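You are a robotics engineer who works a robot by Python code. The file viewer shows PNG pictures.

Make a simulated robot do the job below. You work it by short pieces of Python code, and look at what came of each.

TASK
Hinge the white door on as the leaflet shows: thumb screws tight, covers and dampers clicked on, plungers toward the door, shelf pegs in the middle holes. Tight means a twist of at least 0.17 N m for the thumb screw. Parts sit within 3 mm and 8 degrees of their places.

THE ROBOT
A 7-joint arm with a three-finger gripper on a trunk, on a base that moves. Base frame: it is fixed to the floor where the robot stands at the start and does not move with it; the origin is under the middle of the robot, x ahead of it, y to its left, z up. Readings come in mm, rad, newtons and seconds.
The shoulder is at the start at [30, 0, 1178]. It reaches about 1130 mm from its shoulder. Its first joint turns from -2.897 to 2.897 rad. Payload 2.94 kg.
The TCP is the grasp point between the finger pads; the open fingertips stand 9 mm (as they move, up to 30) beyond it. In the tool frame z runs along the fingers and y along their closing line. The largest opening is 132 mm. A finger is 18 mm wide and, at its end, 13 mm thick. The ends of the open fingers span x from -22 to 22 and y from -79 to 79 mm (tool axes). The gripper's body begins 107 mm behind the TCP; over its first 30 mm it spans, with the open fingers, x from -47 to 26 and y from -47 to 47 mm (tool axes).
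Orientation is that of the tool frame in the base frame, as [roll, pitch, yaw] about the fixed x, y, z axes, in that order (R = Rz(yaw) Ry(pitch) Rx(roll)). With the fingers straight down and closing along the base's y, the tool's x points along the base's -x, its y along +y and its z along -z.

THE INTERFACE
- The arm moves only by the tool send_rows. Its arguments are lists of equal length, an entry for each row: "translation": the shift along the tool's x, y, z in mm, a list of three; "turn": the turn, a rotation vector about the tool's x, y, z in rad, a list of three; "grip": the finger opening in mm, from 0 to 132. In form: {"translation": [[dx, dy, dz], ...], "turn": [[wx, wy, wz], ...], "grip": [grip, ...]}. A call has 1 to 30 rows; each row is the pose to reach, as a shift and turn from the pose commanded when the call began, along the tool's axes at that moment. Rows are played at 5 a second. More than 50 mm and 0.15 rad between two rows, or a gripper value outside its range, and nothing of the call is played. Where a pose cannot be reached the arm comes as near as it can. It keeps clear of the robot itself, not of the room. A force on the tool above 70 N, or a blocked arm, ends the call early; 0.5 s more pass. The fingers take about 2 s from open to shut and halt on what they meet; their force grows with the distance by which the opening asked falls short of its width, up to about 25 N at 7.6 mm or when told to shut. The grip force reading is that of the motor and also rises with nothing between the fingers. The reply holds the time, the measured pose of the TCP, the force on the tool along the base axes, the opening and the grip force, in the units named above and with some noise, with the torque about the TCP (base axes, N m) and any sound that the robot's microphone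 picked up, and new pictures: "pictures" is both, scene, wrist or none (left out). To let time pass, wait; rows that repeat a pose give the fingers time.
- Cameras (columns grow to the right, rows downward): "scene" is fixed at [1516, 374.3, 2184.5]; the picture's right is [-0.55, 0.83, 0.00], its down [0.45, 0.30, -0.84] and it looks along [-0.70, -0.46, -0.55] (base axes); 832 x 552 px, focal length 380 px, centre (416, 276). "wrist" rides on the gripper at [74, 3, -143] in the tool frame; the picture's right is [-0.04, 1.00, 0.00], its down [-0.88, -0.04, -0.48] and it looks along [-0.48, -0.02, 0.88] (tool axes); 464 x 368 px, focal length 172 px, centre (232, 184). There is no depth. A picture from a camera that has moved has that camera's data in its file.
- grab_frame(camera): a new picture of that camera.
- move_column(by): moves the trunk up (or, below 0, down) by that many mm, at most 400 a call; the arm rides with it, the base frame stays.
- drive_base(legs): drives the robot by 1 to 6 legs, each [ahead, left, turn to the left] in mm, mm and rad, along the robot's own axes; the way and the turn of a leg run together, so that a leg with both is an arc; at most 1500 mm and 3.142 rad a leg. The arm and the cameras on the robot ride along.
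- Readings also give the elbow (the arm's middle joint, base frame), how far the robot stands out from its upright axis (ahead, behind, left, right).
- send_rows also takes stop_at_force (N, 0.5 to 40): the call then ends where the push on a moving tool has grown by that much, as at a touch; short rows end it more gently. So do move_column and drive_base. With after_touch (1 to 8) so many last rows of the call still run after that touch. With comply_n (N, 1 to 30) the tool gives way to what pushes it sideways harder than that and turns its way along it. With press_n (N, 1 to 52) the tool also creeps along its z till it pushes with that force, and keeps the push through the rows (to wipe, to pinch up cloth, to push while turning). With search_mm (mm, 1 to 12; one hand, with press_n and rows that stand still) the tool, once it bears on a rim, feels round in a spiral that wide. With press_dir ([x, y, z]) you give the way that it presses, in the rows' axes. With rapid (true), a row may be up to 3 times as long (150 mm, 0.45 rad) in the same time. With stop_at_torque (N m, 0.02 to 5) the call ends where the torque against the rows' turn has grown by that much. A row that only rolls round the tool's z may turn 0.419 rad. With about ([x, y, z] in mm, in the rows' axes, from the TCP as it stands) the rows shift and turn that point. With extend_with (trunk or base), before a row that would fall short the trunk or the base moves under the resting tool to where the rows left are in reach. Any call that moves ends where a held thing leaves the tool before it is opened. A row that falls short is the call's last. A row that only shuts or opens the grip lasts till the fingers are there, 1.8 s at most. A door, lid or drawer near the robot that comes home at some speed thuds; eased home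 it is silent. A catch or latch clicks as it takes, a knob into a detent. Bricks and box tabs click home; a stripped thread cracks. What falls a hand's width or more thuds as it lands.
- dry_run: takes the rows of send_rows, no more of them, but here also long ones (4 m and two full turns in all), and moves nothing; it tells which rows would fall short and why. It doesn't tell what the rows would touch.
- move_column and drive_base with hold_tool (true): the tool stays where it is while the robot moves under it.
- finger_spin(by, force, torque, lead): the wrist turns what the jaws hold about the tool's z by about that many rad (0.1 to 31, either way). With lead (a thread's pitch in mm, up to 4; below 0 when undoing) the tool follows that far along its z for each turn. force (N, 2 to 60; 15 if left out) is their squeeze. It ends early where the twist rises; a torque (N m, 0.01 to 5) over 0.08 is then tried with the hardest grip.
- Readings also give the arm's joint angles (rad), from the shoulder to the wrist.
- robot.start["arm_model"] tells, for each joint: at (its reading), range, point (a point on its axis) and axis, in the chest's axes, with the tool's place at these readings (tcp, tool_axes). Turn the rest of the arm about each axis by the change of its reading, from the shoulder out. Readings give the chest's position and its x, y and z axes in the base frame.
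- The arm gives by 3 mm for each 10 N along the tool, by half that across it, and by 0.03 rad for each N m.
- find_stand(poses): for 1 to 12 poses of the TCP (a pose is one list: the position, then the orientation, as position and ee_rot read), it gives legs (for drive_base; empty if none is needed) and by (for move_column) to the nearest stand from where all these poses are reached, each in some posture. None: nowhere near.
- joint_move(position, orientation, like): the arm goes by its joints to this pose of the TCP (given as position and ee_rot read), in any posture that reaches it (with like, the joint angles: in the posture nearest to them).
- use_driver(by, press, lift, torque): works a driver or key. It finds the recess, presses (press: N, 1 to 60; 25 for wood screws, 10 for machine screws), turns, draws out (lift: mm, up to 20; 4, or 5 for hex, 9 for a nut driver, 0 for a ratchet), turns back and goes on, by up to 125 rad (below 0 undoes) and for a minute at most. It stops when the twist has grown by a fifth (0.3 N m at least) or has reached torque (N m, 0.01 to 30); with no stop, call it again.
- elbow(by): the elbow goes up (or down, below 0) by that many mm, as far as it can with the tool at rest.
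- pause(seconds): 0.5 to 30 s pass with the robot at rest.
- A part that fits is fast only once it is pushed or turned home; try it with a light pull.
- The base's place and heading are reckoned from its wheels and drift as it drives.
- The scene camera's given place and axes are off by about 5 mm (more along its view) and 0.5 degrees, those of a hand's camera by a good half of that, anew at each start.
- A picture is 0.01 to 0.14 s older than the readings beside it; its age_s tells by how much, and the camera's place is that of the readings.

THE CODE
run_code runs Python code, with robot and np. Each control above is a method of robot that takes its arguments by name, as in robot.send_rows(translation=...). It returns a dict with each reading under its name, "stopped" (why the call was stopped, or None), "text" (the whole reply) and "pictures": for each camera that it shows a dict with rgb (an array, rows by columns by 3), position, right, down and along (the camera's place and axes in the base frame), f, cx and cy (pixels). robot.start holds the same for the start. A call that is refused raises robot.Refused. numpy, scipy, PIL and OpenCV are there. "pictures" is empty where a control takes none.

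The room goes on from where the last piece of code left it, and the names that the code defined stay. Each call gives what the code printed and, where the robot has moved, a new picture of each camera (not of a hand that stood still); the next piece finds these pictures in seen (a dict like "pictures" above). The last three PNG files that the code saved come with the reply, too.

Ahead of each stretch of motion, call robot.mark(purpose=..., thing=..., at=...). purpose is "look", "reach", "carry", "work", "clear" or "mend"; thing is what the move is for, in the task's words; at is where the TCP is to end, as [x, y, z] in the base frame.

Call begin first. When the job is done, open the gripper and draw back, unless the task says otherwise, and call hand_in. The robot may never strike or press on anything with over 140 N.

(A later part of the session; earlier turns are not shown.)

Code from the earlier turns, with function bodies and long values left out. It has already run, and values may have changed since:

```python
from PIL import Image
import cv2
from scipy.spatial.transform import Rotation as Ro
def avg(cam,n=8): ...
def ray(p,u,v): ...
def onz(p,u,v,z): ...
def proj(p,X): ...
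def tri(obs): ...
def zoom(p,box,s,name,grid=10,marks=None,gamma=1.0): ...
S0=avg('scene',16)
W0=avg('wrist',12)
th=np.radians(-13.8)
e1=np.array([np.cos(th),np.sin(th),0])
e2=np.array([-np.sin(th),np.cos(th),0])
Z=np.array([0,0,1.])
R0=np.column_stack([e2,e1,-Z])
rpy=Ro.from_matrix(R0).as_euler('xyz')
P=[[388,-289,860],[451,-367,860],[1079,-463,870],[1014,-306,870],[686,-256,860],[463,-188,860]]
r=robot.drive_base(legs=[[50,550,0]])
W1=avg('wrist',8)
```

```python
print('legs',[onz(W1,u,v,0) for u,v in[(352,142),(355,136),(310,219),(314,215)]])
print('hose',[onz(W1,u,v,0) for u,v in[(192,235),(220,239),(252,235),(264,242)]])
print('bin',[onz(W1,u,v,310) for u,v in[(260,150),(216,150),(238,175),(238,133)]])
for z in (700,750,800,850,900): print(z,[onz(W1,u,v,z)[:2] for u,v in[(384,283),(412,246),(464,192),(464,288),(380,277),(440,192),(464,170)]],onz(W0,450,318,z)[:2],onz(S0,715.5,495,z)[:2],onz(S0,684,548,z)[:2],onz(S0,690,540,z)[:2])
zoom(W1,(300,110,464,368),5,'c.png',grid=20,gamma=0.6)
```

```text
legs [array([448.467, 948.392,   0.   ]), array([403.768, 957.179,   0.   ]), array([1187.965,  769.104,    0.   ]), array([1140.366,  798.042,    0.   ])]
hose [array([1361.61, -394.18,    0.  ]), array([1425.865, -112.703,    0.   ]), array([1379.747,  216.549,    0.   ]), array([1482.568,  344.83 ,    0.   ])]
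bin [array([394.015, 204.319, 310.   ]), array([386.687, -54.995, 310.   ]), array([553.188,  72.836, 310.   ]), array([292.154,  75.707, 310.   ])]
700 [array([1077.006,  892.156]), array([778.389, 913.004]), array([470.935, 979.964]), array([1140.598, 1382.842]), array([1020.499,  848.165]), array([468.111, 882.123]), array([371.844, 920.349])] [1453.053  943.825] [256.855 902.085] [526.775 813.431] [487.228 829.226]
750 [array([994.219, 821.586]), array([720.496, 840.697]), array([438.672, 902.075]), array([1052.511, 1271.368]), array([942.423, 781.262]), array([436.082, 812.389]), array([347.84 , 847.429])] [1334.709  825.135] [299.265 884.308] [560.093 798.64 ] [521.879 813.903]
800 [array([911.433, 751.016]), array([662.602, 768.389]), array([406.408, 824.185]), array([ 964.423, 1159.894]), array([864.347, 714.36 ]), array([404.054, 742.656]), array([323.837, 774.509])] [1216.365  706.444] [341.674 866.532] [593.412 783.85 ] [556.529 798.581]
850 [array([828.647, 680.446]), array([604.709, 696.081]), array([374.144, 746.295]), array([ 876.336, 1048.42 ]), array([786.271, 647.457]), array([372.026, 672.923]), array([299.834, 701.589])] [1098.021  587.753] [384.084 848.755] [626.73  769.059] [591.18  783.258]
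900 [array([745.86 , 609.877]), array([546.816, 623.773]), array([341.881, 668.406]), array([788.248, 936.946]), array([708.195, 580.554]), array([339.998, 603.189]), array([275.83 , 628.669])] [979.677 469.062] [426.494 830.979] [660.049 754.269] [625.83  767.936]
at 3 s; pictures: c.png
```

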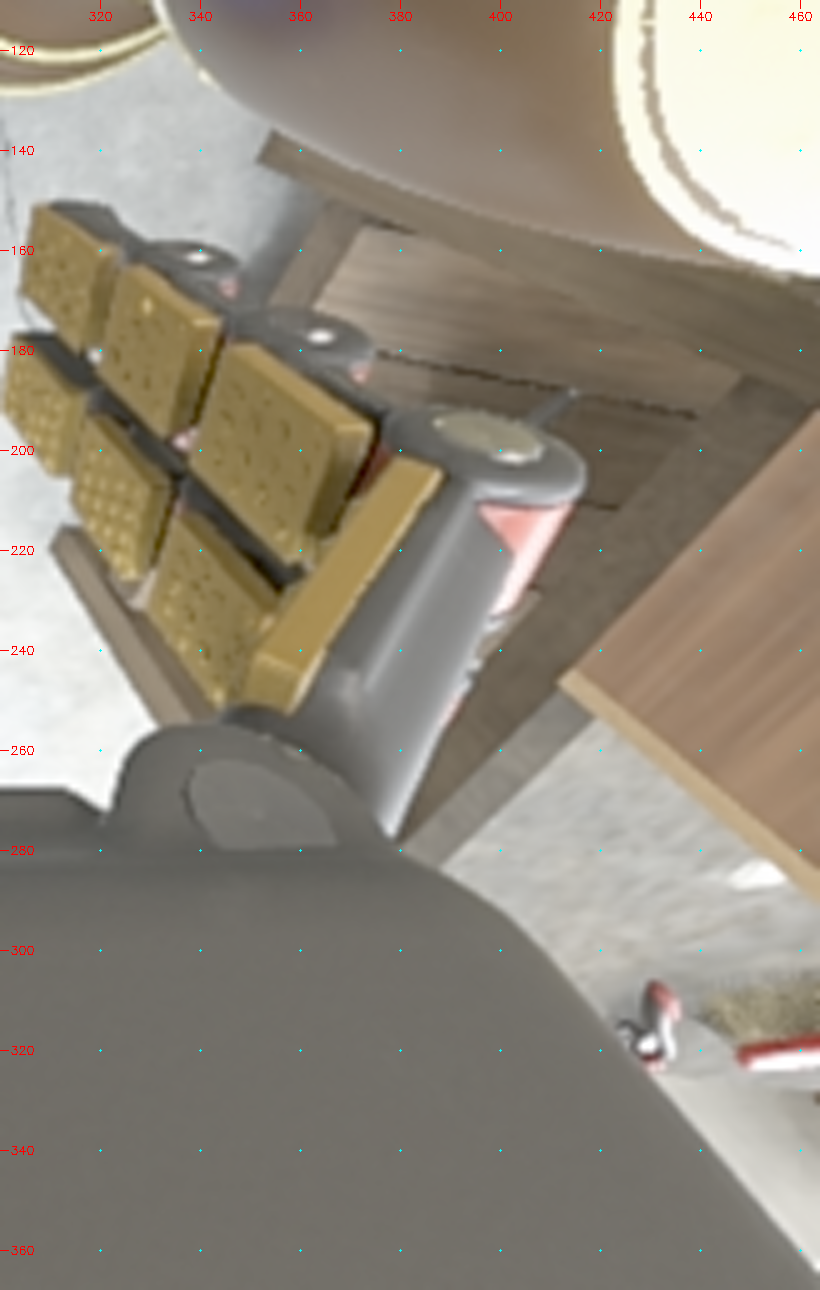

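```python
pts=np.array([[48,534],[600,525],[790,430],[900,240],[905,120]],float)
h=0.016; Rm=np.array([[np.cos(h),np.sin(h)],[-np.sin(h),np.cos(h)]])
legs=[list(Rm@d)+[0] for d in np.diff(pts,axis=0)]
robot.mark(purpose='reach',thing='mounting plate',at=[1013,-370,1157])
r=robot.drive_base(legs=legs); print(r['text'])
W2=avg('wrist',8); S2=avg('scene',8)
zoom(W2,(0,0,464,368),3,'a.png',grid=20)
```

```text
t: 11.7
position: [989.3, -377.4, 1156.7]
ee_rot: [3.138, 0.0, -3.135]
ft_force: [0.0, -0.6, -0.6]
torque: [-0.03, 0.0, 0.01]
grip_width: 131.9
finger_force: 0.2
joint angles: [1.428, -0.042, 0.419, 1.707, -0.002, 1.058, -1.426]
elbow: [929.6, 0.5, 1594.7]
trunk travel left (down, up): [-242.0, 298.0]
robot x, y, heading: [886.2, 112.7, 0.004]
stands out: [270.0, 279.0, 270.0, 578.0]
chest position: [887.4, 109.0, 1177.8]
chest axes: [[1.0, 0.0047, -0.0011], [-0.0047, 1.0, 0.003], [0.0011, -0.0029, 1.0]]
at 12 s; pictures: scene, wrist, a.png
```

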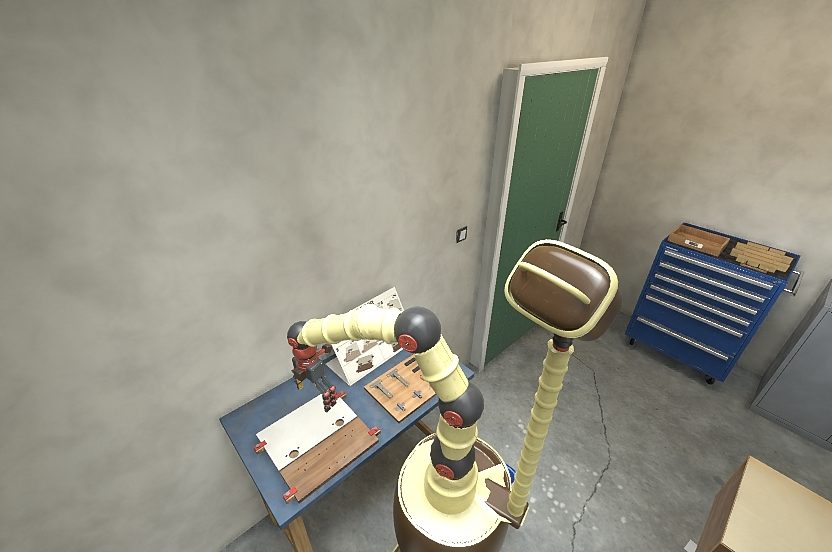

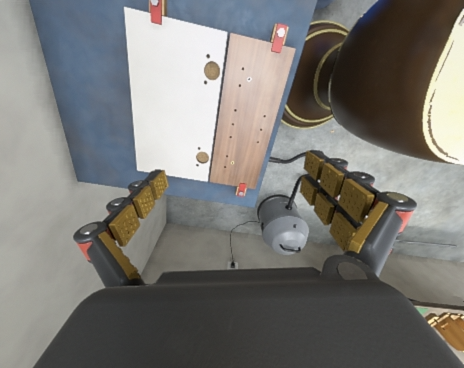

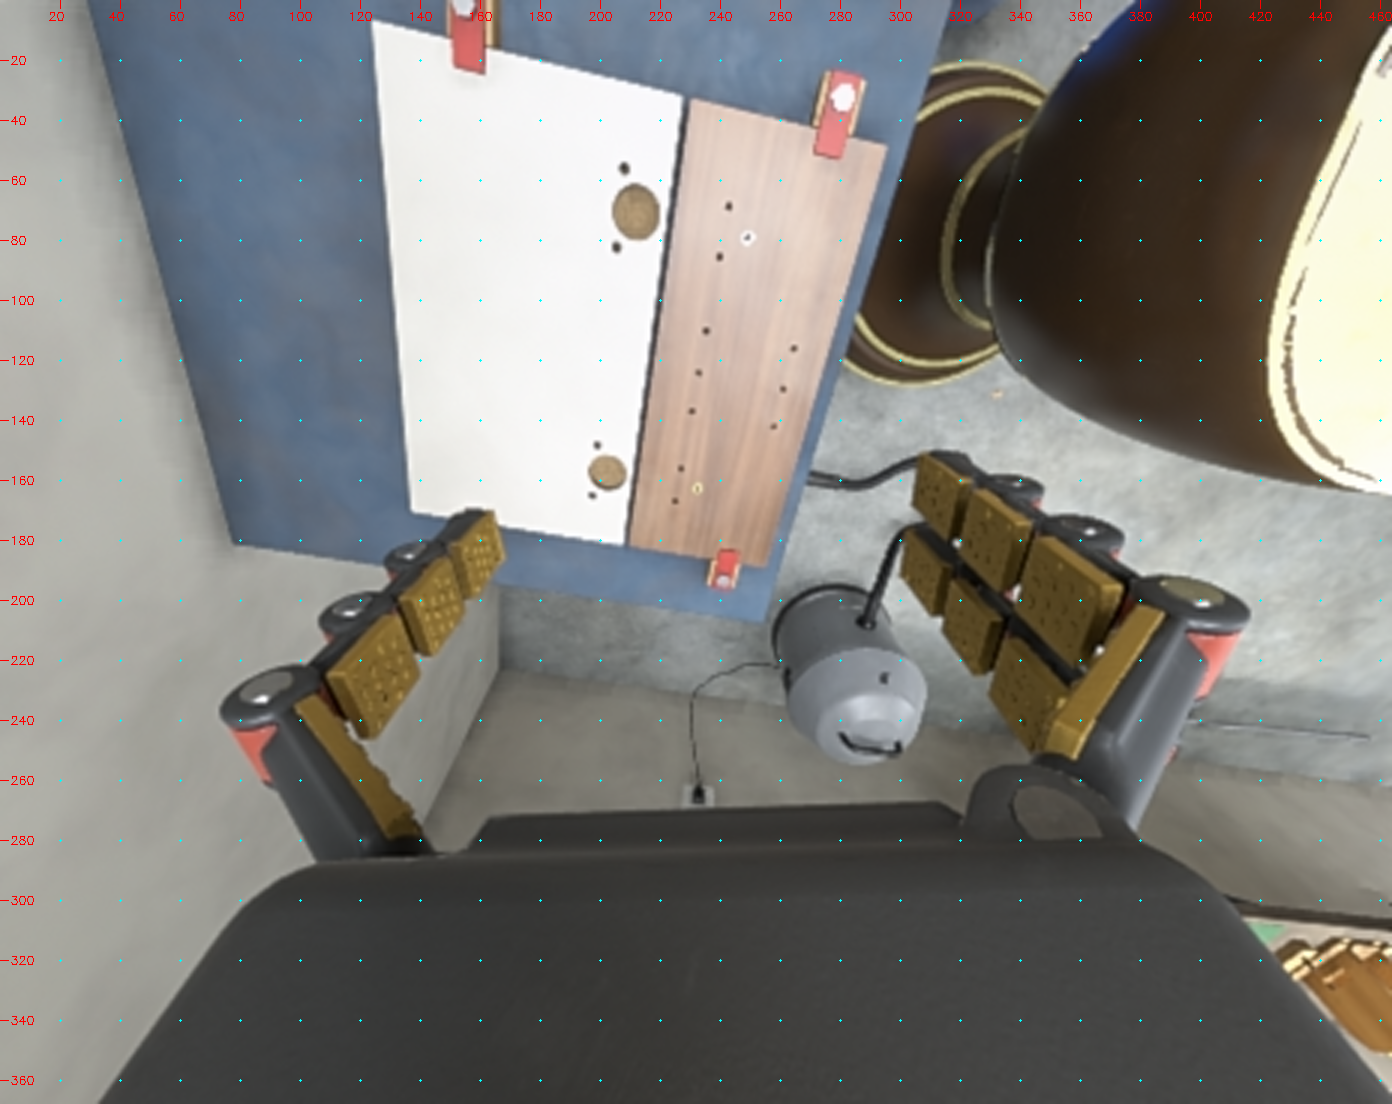

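```python
def blob(p,u,v,r=3,dark=True,it=3):
    g=p['rgb'].astype(float).mean(2)
    for _ in range(it):
        yy,xx=np.mgrid[0:g.shape[0],0:g.shape[1]]; d=np.hypot(xx+.5-u,yy+.5-v)
        bg=np.median(g[(d>r)&(d<r+2)]); w=(bg-g) if dark else (g-bg)
        w=w*(d<=r); w=np.clip(w-0.2*w.max(),0,None)
        u=((xx+.5)*w).sum()/w.sum(); v=((yy+.5)*w).sum()/w.sum()
    return u,v
names=['hR1','hR2','hL1','hL2','a1','a2','a3','b1','b2','b3','dR1','dR2','dL1','dL2']
sc=[(352.5,430.5),(345.5,435.5),(306.5,463.4),(298.5,469.3),(334,443.6),(326.5,449),(319,454.4),(344.5,457),(337,462.4),(329.5,468.4),(343.2,417.4),(332.9,424.3),(298.4,447.7),(286.5,456)]
wr=[(243,68.7),(239.8,85.5),(227,156),(225,167),(235.3,110),(232.7,124),(230.6,137),(264.6,116),(261,129.7),(258,142),(208,56),(205.5,82.3),(199,148.3),(197.5,165)]
obsS={};obsW2={}
for n,a,b in zip(names,sc,wr):
    obsS[n]=blob(S0,*a,r=2.5); obsW2[n]=blob(W2,*b)
    A=onz(S0,*obsS[n],853);B=onz(W2,*obsW2[n],853); print(n,A,B,B-A)
```

```text
hR1 [ 883.491 -347.408  853.   ] [ 873.666 -346.782  853.   ] [-9.825  0.626  0.   ]
hR2 [ 915.239 -355.397  853.   ] [ 905.147 -354.002  853.   ] [-10.092   1.396   0.   ]
hL1 [1079.072 -396.024  853.   ] [1070.186 -392.207  853.   ] [-8.886  3.816  0.   ]
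hL2 [1110.296 -403.751  853.   ] [1101.598 -399.499  853.   ] [-8.698  4.252  0.   ]
a1 [ 965.881 -368.658  853.   ] [ 956.176 -365.825  853.   ] [-9.706  2.833  0.   ]
a2 [ 997.772 -375.968  853.   ] [ 987.962 -372.908  853.   ] [-9.81   3.061  0.   ]
a3 [1028.504 -383.379  853.   ] [1019.224 -379.974  853.   ] [-9.279  3.405  0.   ]
b1 [ 983.906 -297.568  853.   ] [ 972.287 -294.978  853.   ] [-11.619   2.59    0.   ]
b2 [1014.487 -305.76   853.   ] [1004.261 -302.646  853.   ] [-10.226   3.113   0.   ]
b3 [1046.361 -312.814  853.   ] [1035.348 -309.406  853.   ] [-11.013   3.408   0.   ]
dR1 [ 868.319 -417.228  853.   ] [ 848.477 -419.925  853.   ] [-19.842  -2.696   0.   ]
dR2 [ 905.985 -431.115  853.   ] [ 895.878 -430.941  853.   ] [-10.107   0.174   0.   ]
dL1 [1053.004 -468.496  853.   ] [1045.599 -465.026  853.   ] [-7.405  3.469  0.   ]
dL2 [1099.955 -479.848  853.   ] [1092.68  -475.923  853.   ] [-7.274  3.925  0.   ]
at 12 s; pictures: none, as the robot has not moved
```

```python
from scipy.spatial.transform import Slerp
def RofR(r): return Ro.from_euler('xyz',r['ee_rot']).as_matrix()
def camR(p):
    M=np.column_stack([p['right'],p['down'],p['along']]); U,_,V=np.linalg.svd(M); return U@V
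ps=[robot.grab_frame(camera='wrist')['pictures']['wrist'] for i in range(4)]
for p in ps: print(p['position'],p['right'],p['along'])
p=robot.start['pictures']['wrist']; Rs=RofR(robot.start)
Rtc=Rs.T@camR(p); ttc=Rs.T@(p['position']-robot.start['position']); print(Rtc,ttc)
print(RofR(r).T@camR(W2),RofR(r).T@(W2['position']-r['position']))
def toolof(p):
    R=camR(p)@Rtc.T; return p['position']-R@ttc,R
def here(n=4): return toolof(avg('wrist',n))
def plan(p0,R0_,g0,wps,R1=None,g1=None,v=42,w=0.125,blend=35,nmin=2,rot_span=(0,1),g_span=(0,1)):
    pts=[np.array(p0,float)]+[np.array(x,float) for x in wps]
    dense=[pts[0]]
    for i in range(1,len(pts)-1):
        a,b,c=pts[i-1],pts[i],pts[i+1]; la=np.linalg.norm(a-b); lc=np.linalg.norm(c-b)
        A=b+(a-b)/la*min(blend,la*.5); C=b+(c-b)/lc*min(blend,lc*.5)
        for t in np.linspace(0,1,12): dense.append((1-t)**2*A+2*t*(1-t)*b+t*t*C)
    dense.append(pts[-1]); dense=np.array(dense)
    s=np.r_[0,np.cumsum(np.linalg.norm(np.diff(dense,axis=0),axis=1)+1e-9)]; L=s[-1]
    rv=np.zeros(3) if R1 is None else Ro.from_matrix(R0_.T@R1).as_rotvec()
    need=max(L/v,np.linalg.norm(rv)/w/(rot_span[1]-rot_span[0]))
    n=nmin
    while True:
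        k=np.arange(n)+1; vel=np.minimum(1,np.minimum(k/3.0,(n+1-k)/4.0))
        if vel.sum()>=need: break
        n+=1
    f=np.cumsum(vel)/vel.sum()
    P=np.column_stack([np.interp(f*L,s,dense[:,j]) for j in range(3)])
    fr=np.clip((f-rot_span[0])/(rot_span[1]-rot_span[0]),0,1); fg=np.clip((f-g_span[0])/(g_span[1]-g_span[0]),0,1)
    g1=g0 if g1 is None else g1
    return dict(translation=((P-p0)@R0_).tolist(),turn=(fr[:,None]*rv).tolist(),grip=(g0+(g1-g0)*fg).tolist())
G=132.0
def show(r):
    print('t',r['t'],'pos',r['position'],'rot',r['ee_rot'],'F',r['ft_force'],'T',r['torque'],'w',r['grip_width'],'ff',r['finger_force'],'stop',r['stopped'])
    known=('t','position','ee_rot','ft_force','torque','grip_width','finger_force','joint angles','elbow','trunk travel left (down, up)','robot x, y, heading','stands out','chest position','chest axes')
    for l in r['text'].split('\n'):
        if l.split(':')[0] not in known: print('   >',l)
def go(wps,R1=None,g=None,dry=False,kw={},**k):
    global G,last
    p0,Rc=here(); rows=plan(p0,Rc,G,wps,R1,g,**k)
    if dry: print(len(rows['grip']),robot.dry_run(**rows)['text']); return
    last=robot.send_rows(**rows,**kw); G=rows['grip'][-1]; show(last); return last
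th=np.radians(-13.0); e1=np.array([np.cos(th),np.sin(th),0]); e2=np.array([-np.sin(th),np.cos(th),0])
R0=np.column_stack([e2,e1,-Z])
def s2o(X):
    X=np.array(X,float); c=np.array([1000,-376,0]); return c+Ro.from_euler('z',np.radians(0.9)).apply(X-c)+[-9.7,2.8,0]
top=s2o((np.array([684,-661,1101])+[269,-586,1101])/2); print(top)
Rl=R0@Ro.from_euler('y',np.radians(-21)).as_matrix(); ax=Rl@Rtc[:,2]; print(ax)
pl=top-222*ax-Rl@ttc; print(pl)
go([[650,-450,1175],pl],Rl,dry=True,blend=120)
```

```text
[ 915.7 -374.2 1300.9] [0.041 0.999 0.004] [ 0.473 -0.016 -0.881]
[ 915.7 -374.2 1300.9] [0.041 0.999 0.004] [ 0.473 -0.016 -0.881]
[ 915.7 -374.2 1300.9] [0.041 0.999 0.004] [ 0.473 -0.016 -0.881]
[ 915.7 -374.2 1300.9] [0.041 0.999 0.004] [ 0.473 -0.016 -0.881]
[[-0.042 -0.879 -0.475]
 [ 0.999 -0.037 -0.02 ]
 [ 0.    -0.476  0.88 ]] [  73.991    3.542 -144.35 ]
[[-0.047 -0.88  -0.473]
 [ 0.999 -0.042 -0.022]
 [-0.    -0.474  0.881]] [  73.577    4.203 -144.186]
[ 470.752 -628.892 1101.   ]
[-0.19  -0.735 -0.651]
[ 482.366 -582.614 1137.211]
18 every row is in reach
at 12 s; pictures: scene, wrist
```

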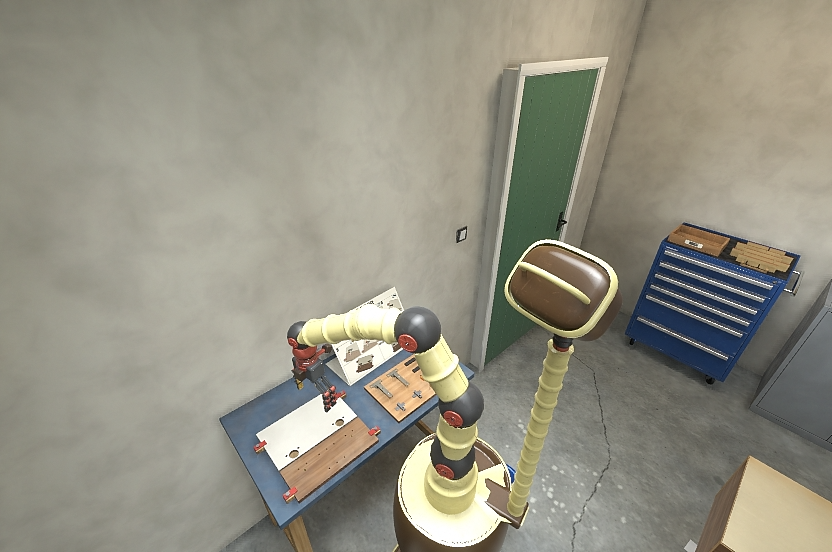

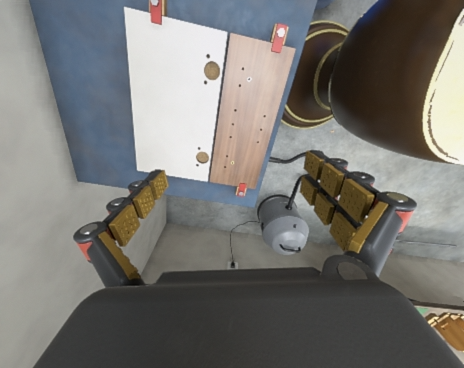

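```python
pairs=[(robot.start,W0),(r,W2)]
robot.mark(purpose='look',thing='leaflet',at=pl.tolist())
go([[650,-450,1175],pl],Rl,blend=120)
W3=avg('wrist',24); pairs.append((last,W3)); print(toolof(W3),Rl)
def rect(p,O,ax,ay,xr,yr,s,interp=cv2.INTER_LANCZOS4):
    xs=np.arange(xr[0],xr[1],1/s)+.5/s; ys=np.arange(yr[0],yr[1],1/s)+.5/s
    X=np.array(O,float)+xs[None,:,None]*ax+ys[:,None,None]*ay
    uv=(proj(p,X)-0.5).astype(np.float32)
    return cv2.remap(p['rgb'].astype(np.float32),uv[...,0],uv[...,1],interp)
a=W3['rgb'][::-1,::-1]
zoom(a,(0,130,464,368),4,'a.png',grid=0,gamma=1.5)
```

```text
t 16.5 pos [482.0, -581.7, 1141.7] rot [3.139, 0.37, 1.35] F [-0.1, 0.6, -1.1] T [-0.02, 0.0, 0.01] w 131.9 ff 0.0 stop None
   > joints allow a turn about the tool's z of: [3.316, -2.443]
(array([ 481.26 , -583.427, 1140.007]), array([[ 0.204,  0.976, -0.075],
       [ 0.909, -0.218, -0.355],
       [-0.363,  0.004, -0.932]])) [[ 0.21   0.974 -0.081]
 [ 0.91  -0.225 -0.349]
 [-0.358  0.    -0.934]]
at 16 s; pictures: scene, wrist, a.png
```

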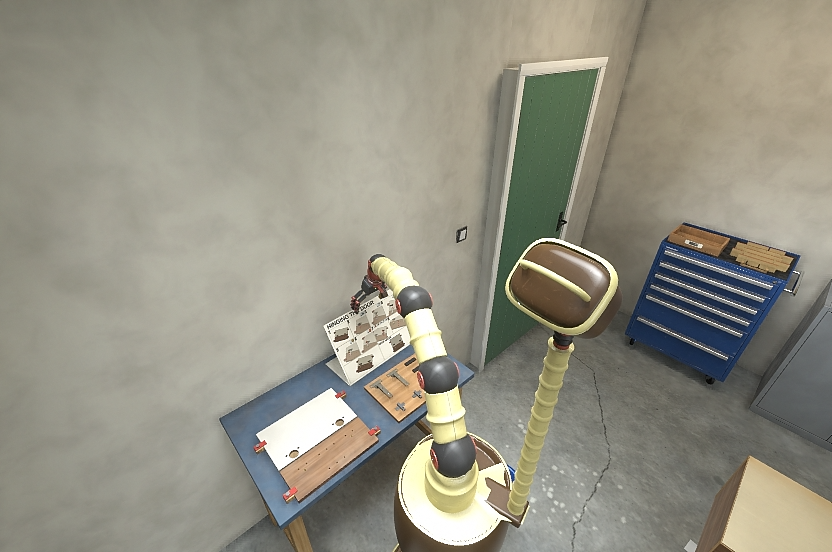

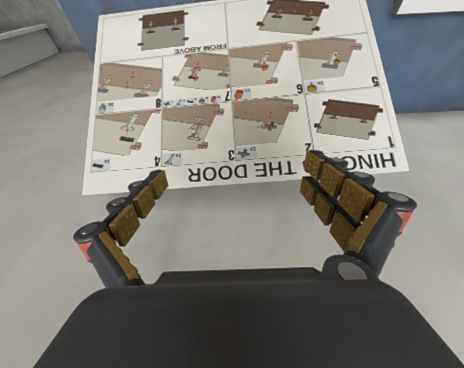

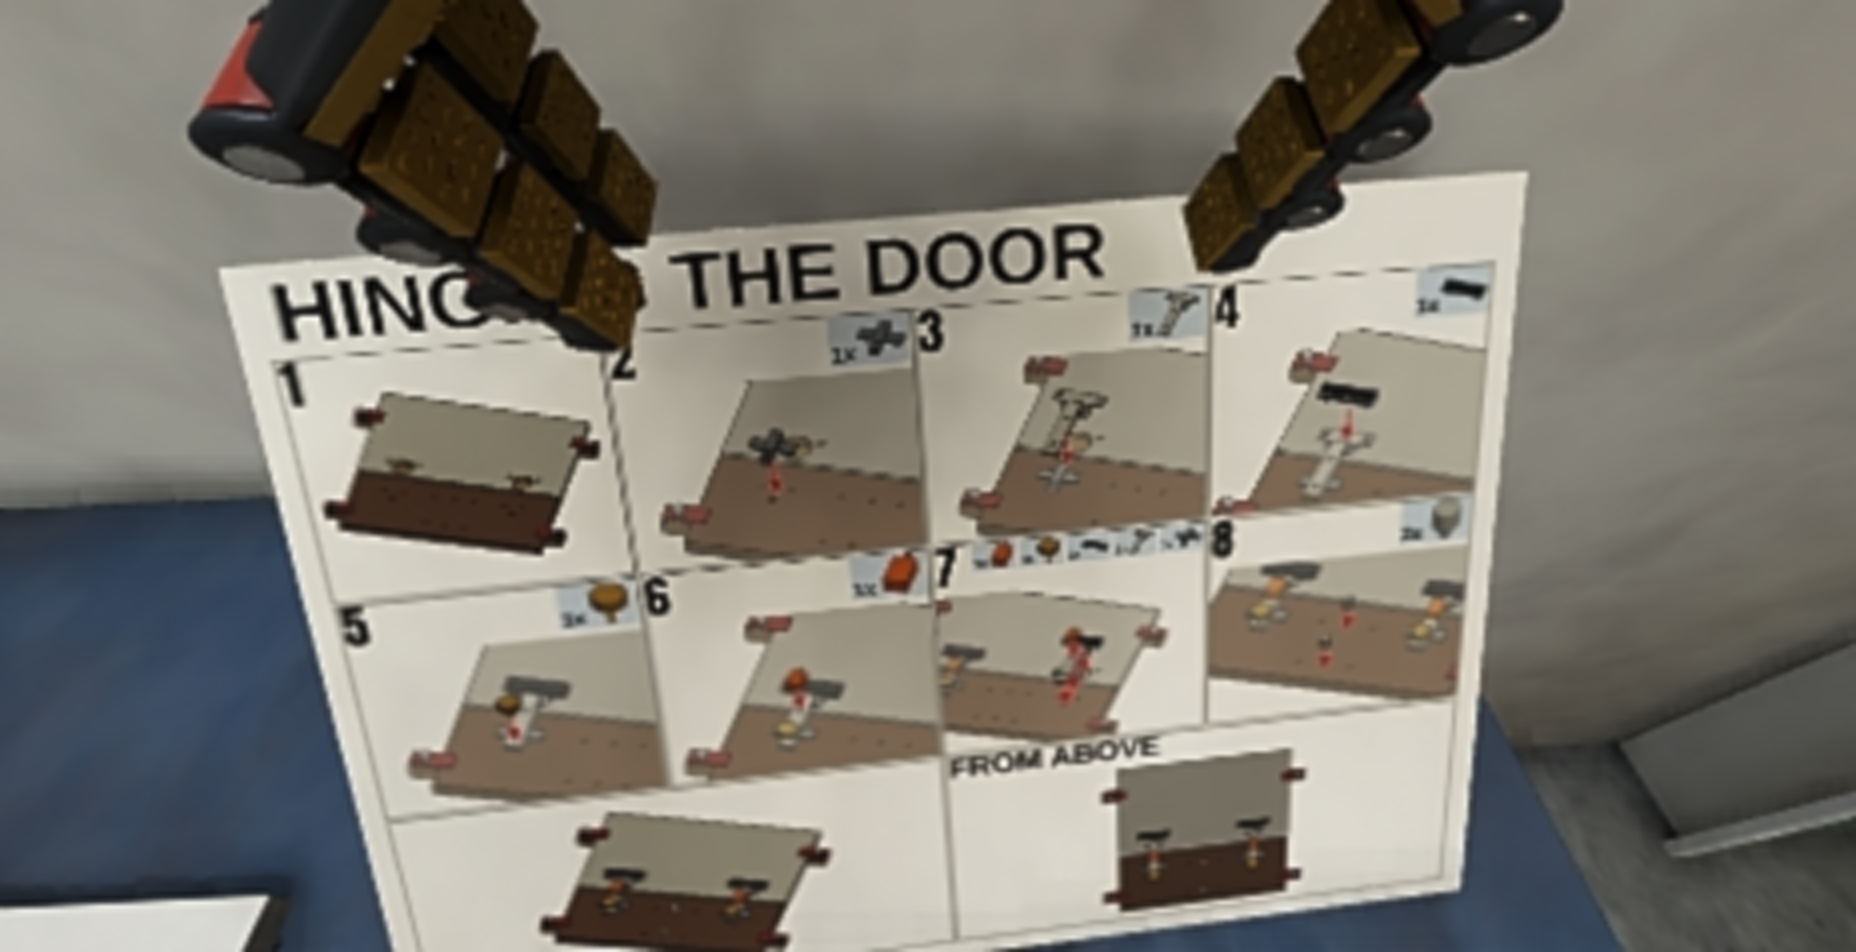

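```python
def sharp(a,s=0.9,k=1.0):
    a=a.astype(np.float32); return a+k*(a-cv2.GaussianBlur(a,(0,0),s))
b=sharp(a)*1.15
zoom(b,(155,190,380,275),8,'a.png',grid=0)
zoom(b,(90,255,310,335),8,'b.png',grid=0)
zoom(b,(230,245,380,365),10,'c.png',grid=0)
```

```text
at 16 s; pictures: a.png, b.png, c.png
```

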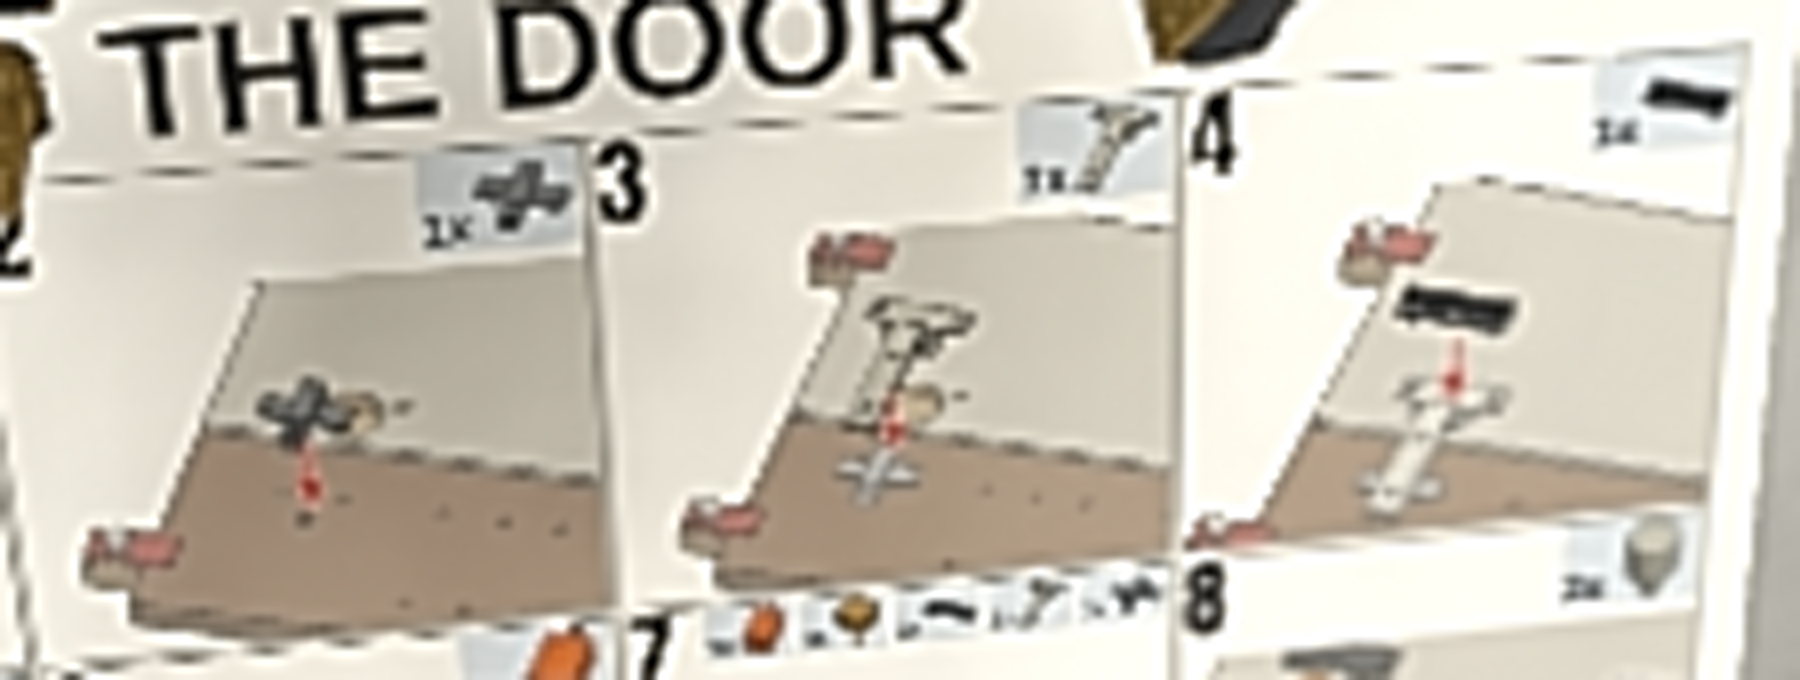

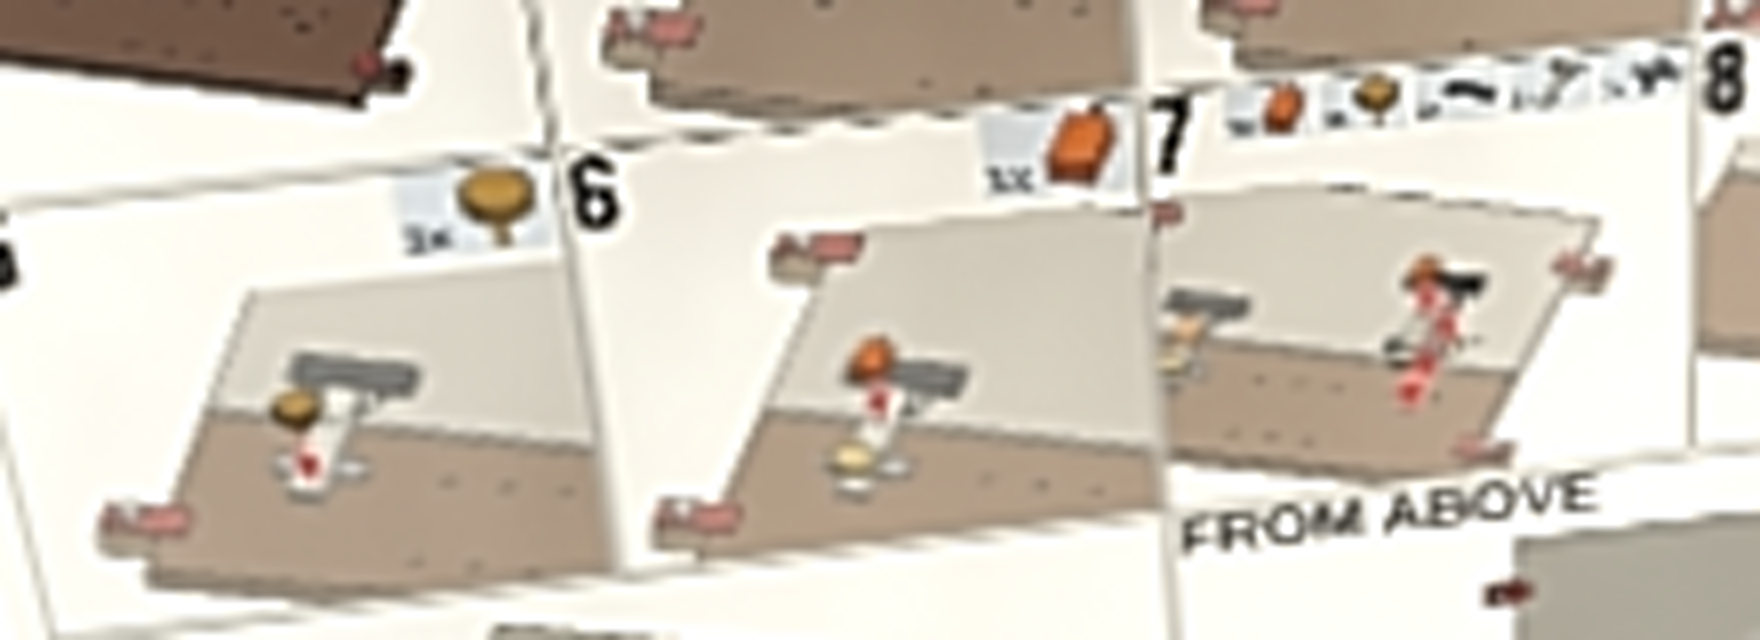

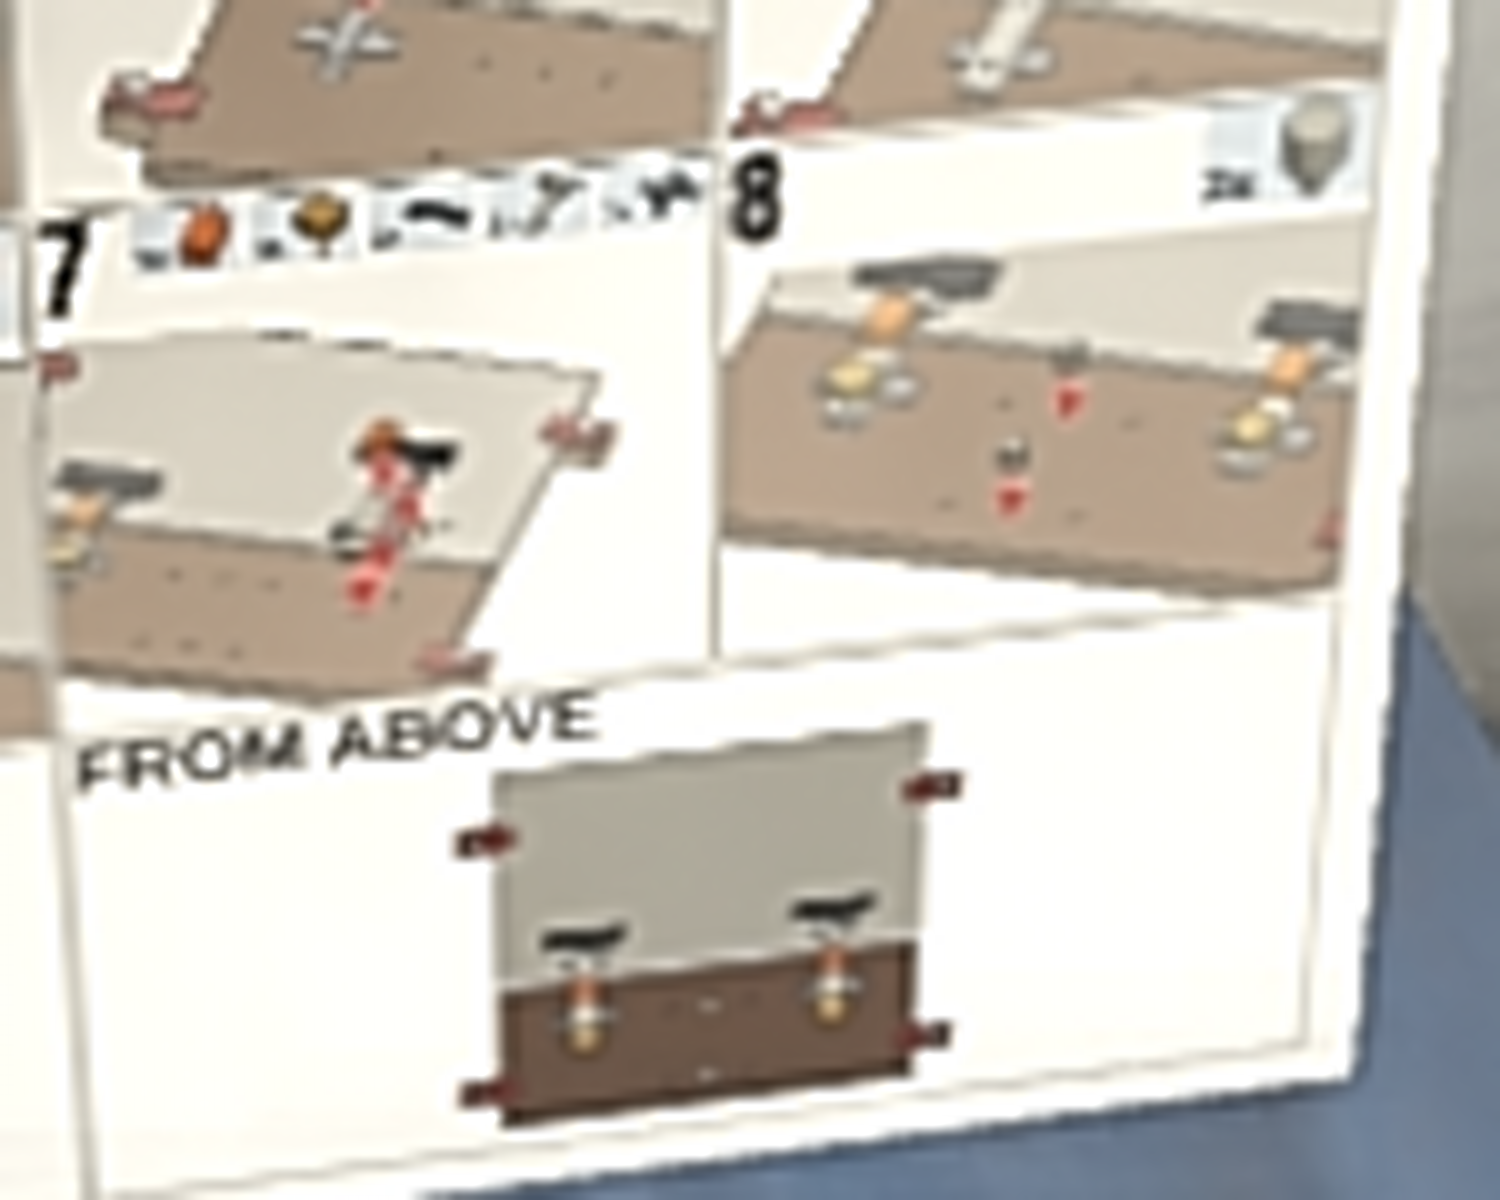

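```python
robot.mark(purpose='reach',thing='mounting plate',at=[600,-345,935])
go([[540,-440,1040],[600,-345,935]],R0,blend=80)
W4=avg('wrist',24); pairs.append((last,W4)); print(toolof(W4))
zoom(W4,(0,0,464,280),4,'a.png',grid=20)
```

```text
t 19.1 pos [603.0, -343.1, 934.8] rot [-3.141, -0.005, 1.34] F [0.8, 0.9, 1.1] T [-0.01, -0.03, 0.02] w 131.9 ff 0.1 stop None
   > joints allow a turn about the tool's z of: [3.316, -2.618]
(array([ 602.884, -342.411,  934.181]), array([[ 0.231,  0.973,  0.002],
       [ 0.973, -0.231,  0.005],
       [ 0.005,  0.001, -1.   ]]))
at 19 s; pictures: scene, wrist, a.png
```

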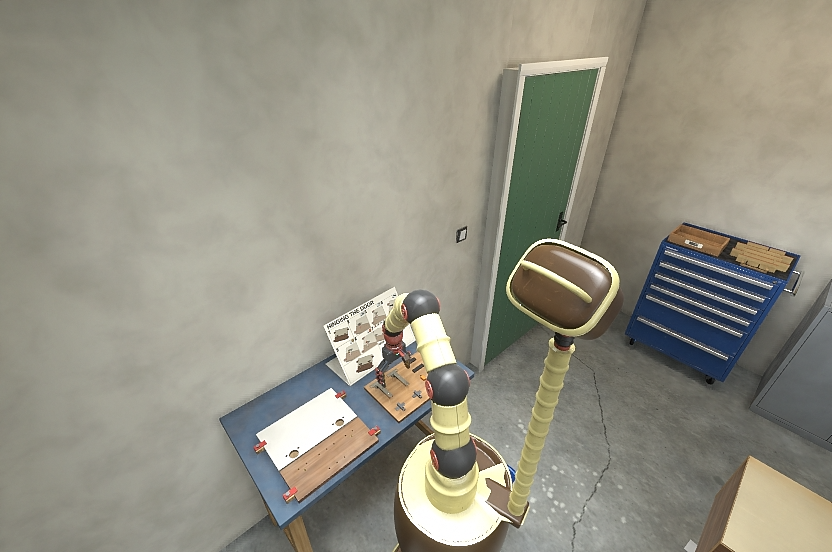

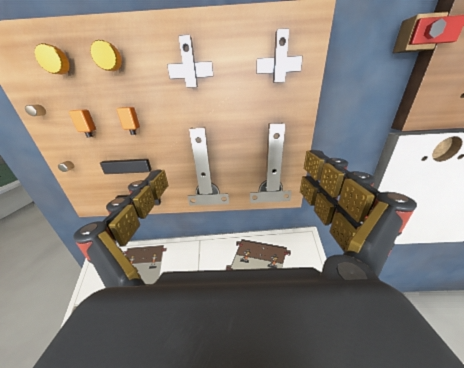

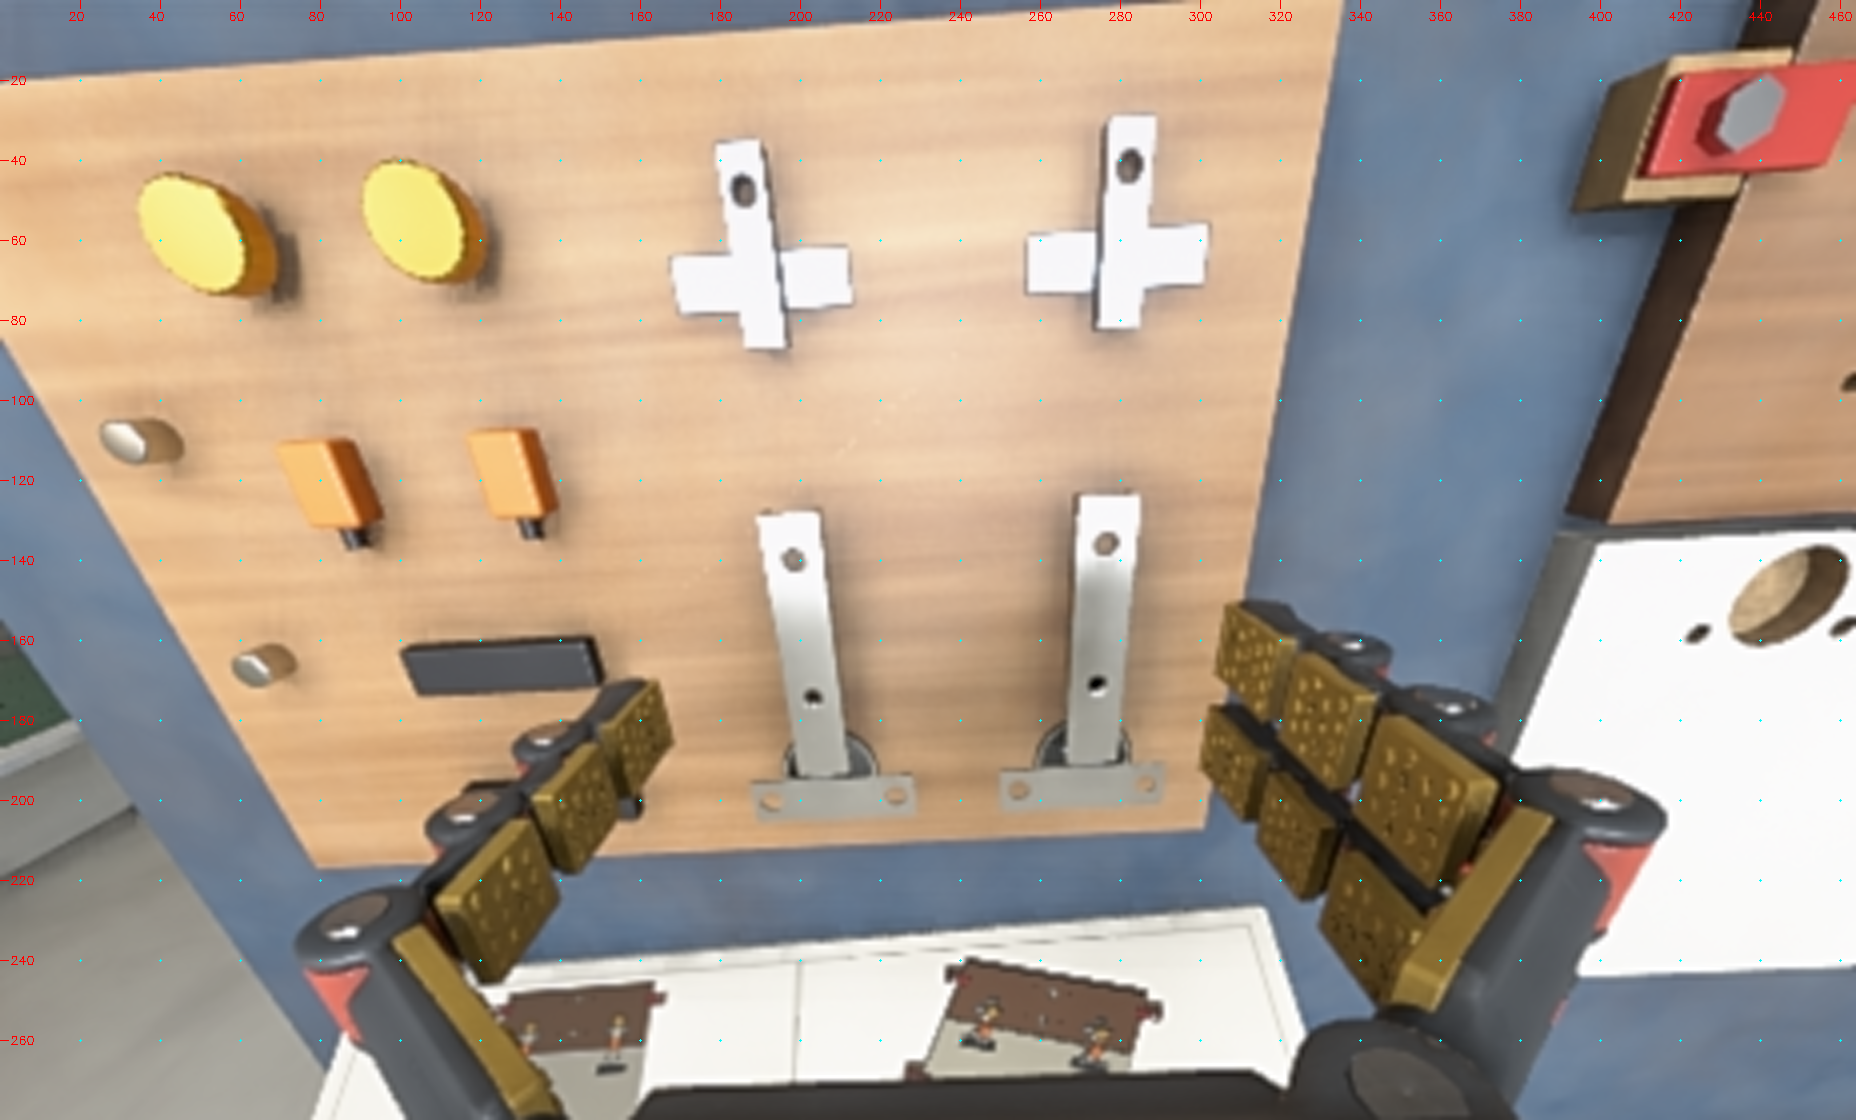

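```python
E=np.column_stack([e1,e2,Z])
def W(X): return np.asarray(X,float)@E
def B(u,v,z): return E@np.array([u,v,z],float)
def topview(p,z,ur,vr,s,name,grid=10,marks=None,gamma=1):
    a=rect(p,[0,0,z],e1,-e2,ur,(-vr[1],-vr[0]),s,cv2.INTER_CUBIC); a=(255*(np.clip(a,0,255)/255)**gamma).astype(np.uint8).copy()
    for u in range(int(ur[0]//grid+1)*grid,int(ur[1]),grid):
        X=int((u-ur[0])*s); cv2.putText(a,str(u),(X-12,12),0,0.4,(255,0,0),1)
        for v in range(int(vr[0]//grid+1)*grid,int(vr[1]),grid): cv2.circle(a,(X,int((vr[1]-v)*s)),1,(0,160,255),-1)
    for v in range(int(vr[0]//grid+1)*grid,int(vr[1]),grid): cv2.putText(a,str(v),(2,int((vr[1]-v)*s)+4),0,0.4,(255,0,0),1)
    if marks is not None:
        for u,v in marks: cv2.drawMarker(a,(int((u-ur[0])*s),int((vr[1]-v)*s)),(0,255,0),cv2.MARKER_CROSS,9,1)
    Image.fromarray(a).save(name)
for n,a in[('dR1',(424.5,158.2)),('dR2',(461.3,156.3))]:
    X,e=tri([(W2,*obsW2[n]),(W4,*a)]); print(n,W(X),e)
X,e=tri([(W2,227.5,32),(W4,399,135)]); print(W(X),e)
X,e=tri([(W2,124,6.7),(W4,357,246)]); 
for n in names: print(n,W(onz(W2,*obsW2[n],856)))
topview(W4,853,(400,770),(-290,-20),4.5,'a.png',grid=20)
```

```text
dR1 [ 922.187 -216.462  859.143] [array([0.457, 0.256]), array([-0.399,  0.732])]
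dR2 [ 970.184 -216.362  858.971] [array([0.519, 0.248]), array([-0.541,  0.875])]
[ 876.326 -183.76   858.273] [array([0.45 , 0.248]), array([-0.386,  0.78 ])]
hR1 [ 929.598 -141.477  856.   ]
hR2 [ 961.681 -141.431  856.   ]
hL1 [1129.949 -141.531  856.   ]
hL2 [1161.981 -141.569  856.   ]
a1 [1013.71  -141.472  856.   ]
a2 [1046.057 -141.224  856.   ]
a3 [1077.893 -141.078  856.   ]
b1 [1013.473  -69.303  856.   ]
b2 [1046.132  -69.58   856.   ]
b3 [1077.731  -69.177  856.   ]
dR1 [ 921.563 -217.897  856.   ]
dR2 [ 969.901 -217.967  856.   ]
dL1 [1122.424 -217.502  856.   ]
dL2 [1170.426 -217.529  856.   ]
at 19 s; pictures: a.png
```

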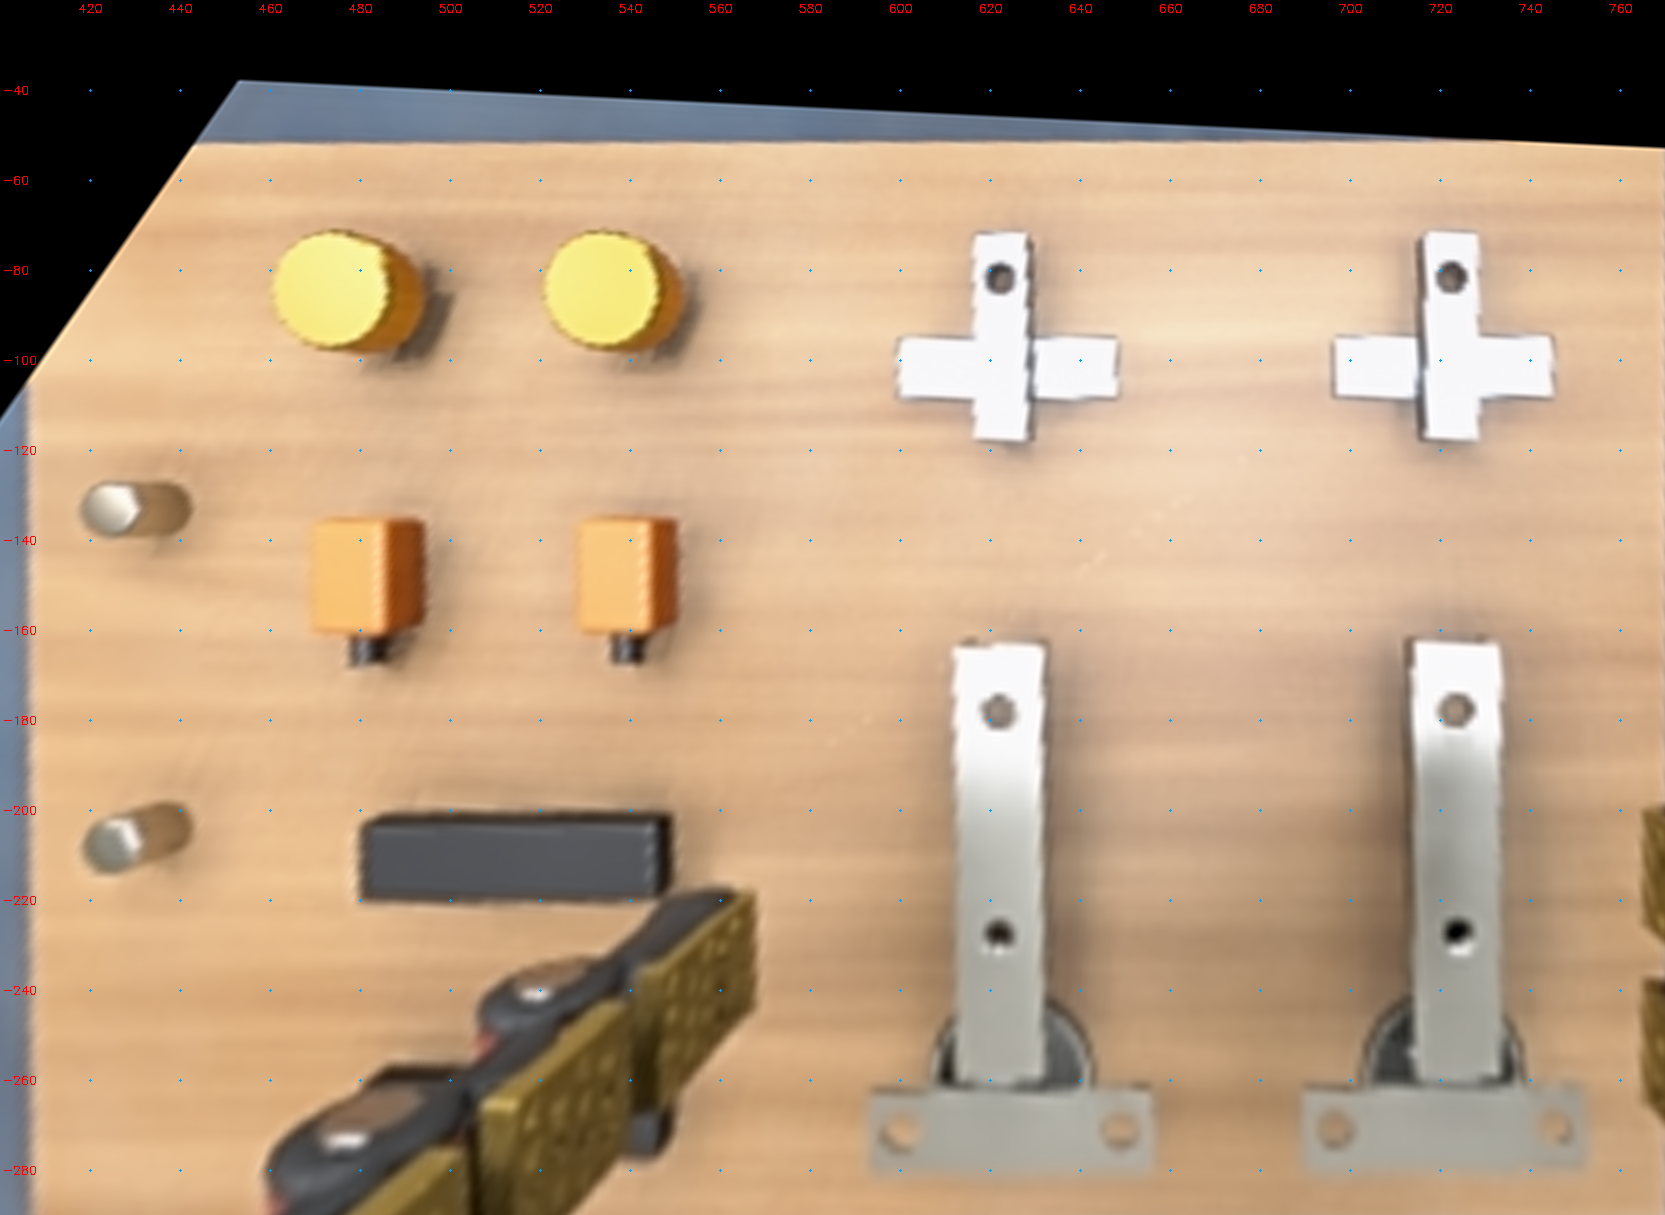

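```python
t=B(719,-97,900)
robot.mark(purpose='reach',thing='mounting plate',at=t.tolist())
go([t],R0,g=36,v=25)
W5=avg('wrist',24); pairs.append((last,W5)); print(W(toolof(W5)[0]),toolof(W5)[1])
zoom(W5,(0,0,464,280),4,'a.png',grid=20)
```

```text
t 21.1 pos [677.4, -256.9, 900.0] rot [-3.135, 0.002, 1.346] F [-0.3, -0.9, -0.2] T [-0.02, -0.03, -0.01] w 35.7 ff 0.0 stop None
   > joints allow a turn about the tool's z of: [3.316, -2.618]
[717.517 -98.441 899.216] [[ 0.224  0.974 -0.005]
 [ 0.974 -0.224  0.001]
 [-0.001 -0.005 -1.   ]]
at 21 s; pictures: scene, wrist, a.png
```

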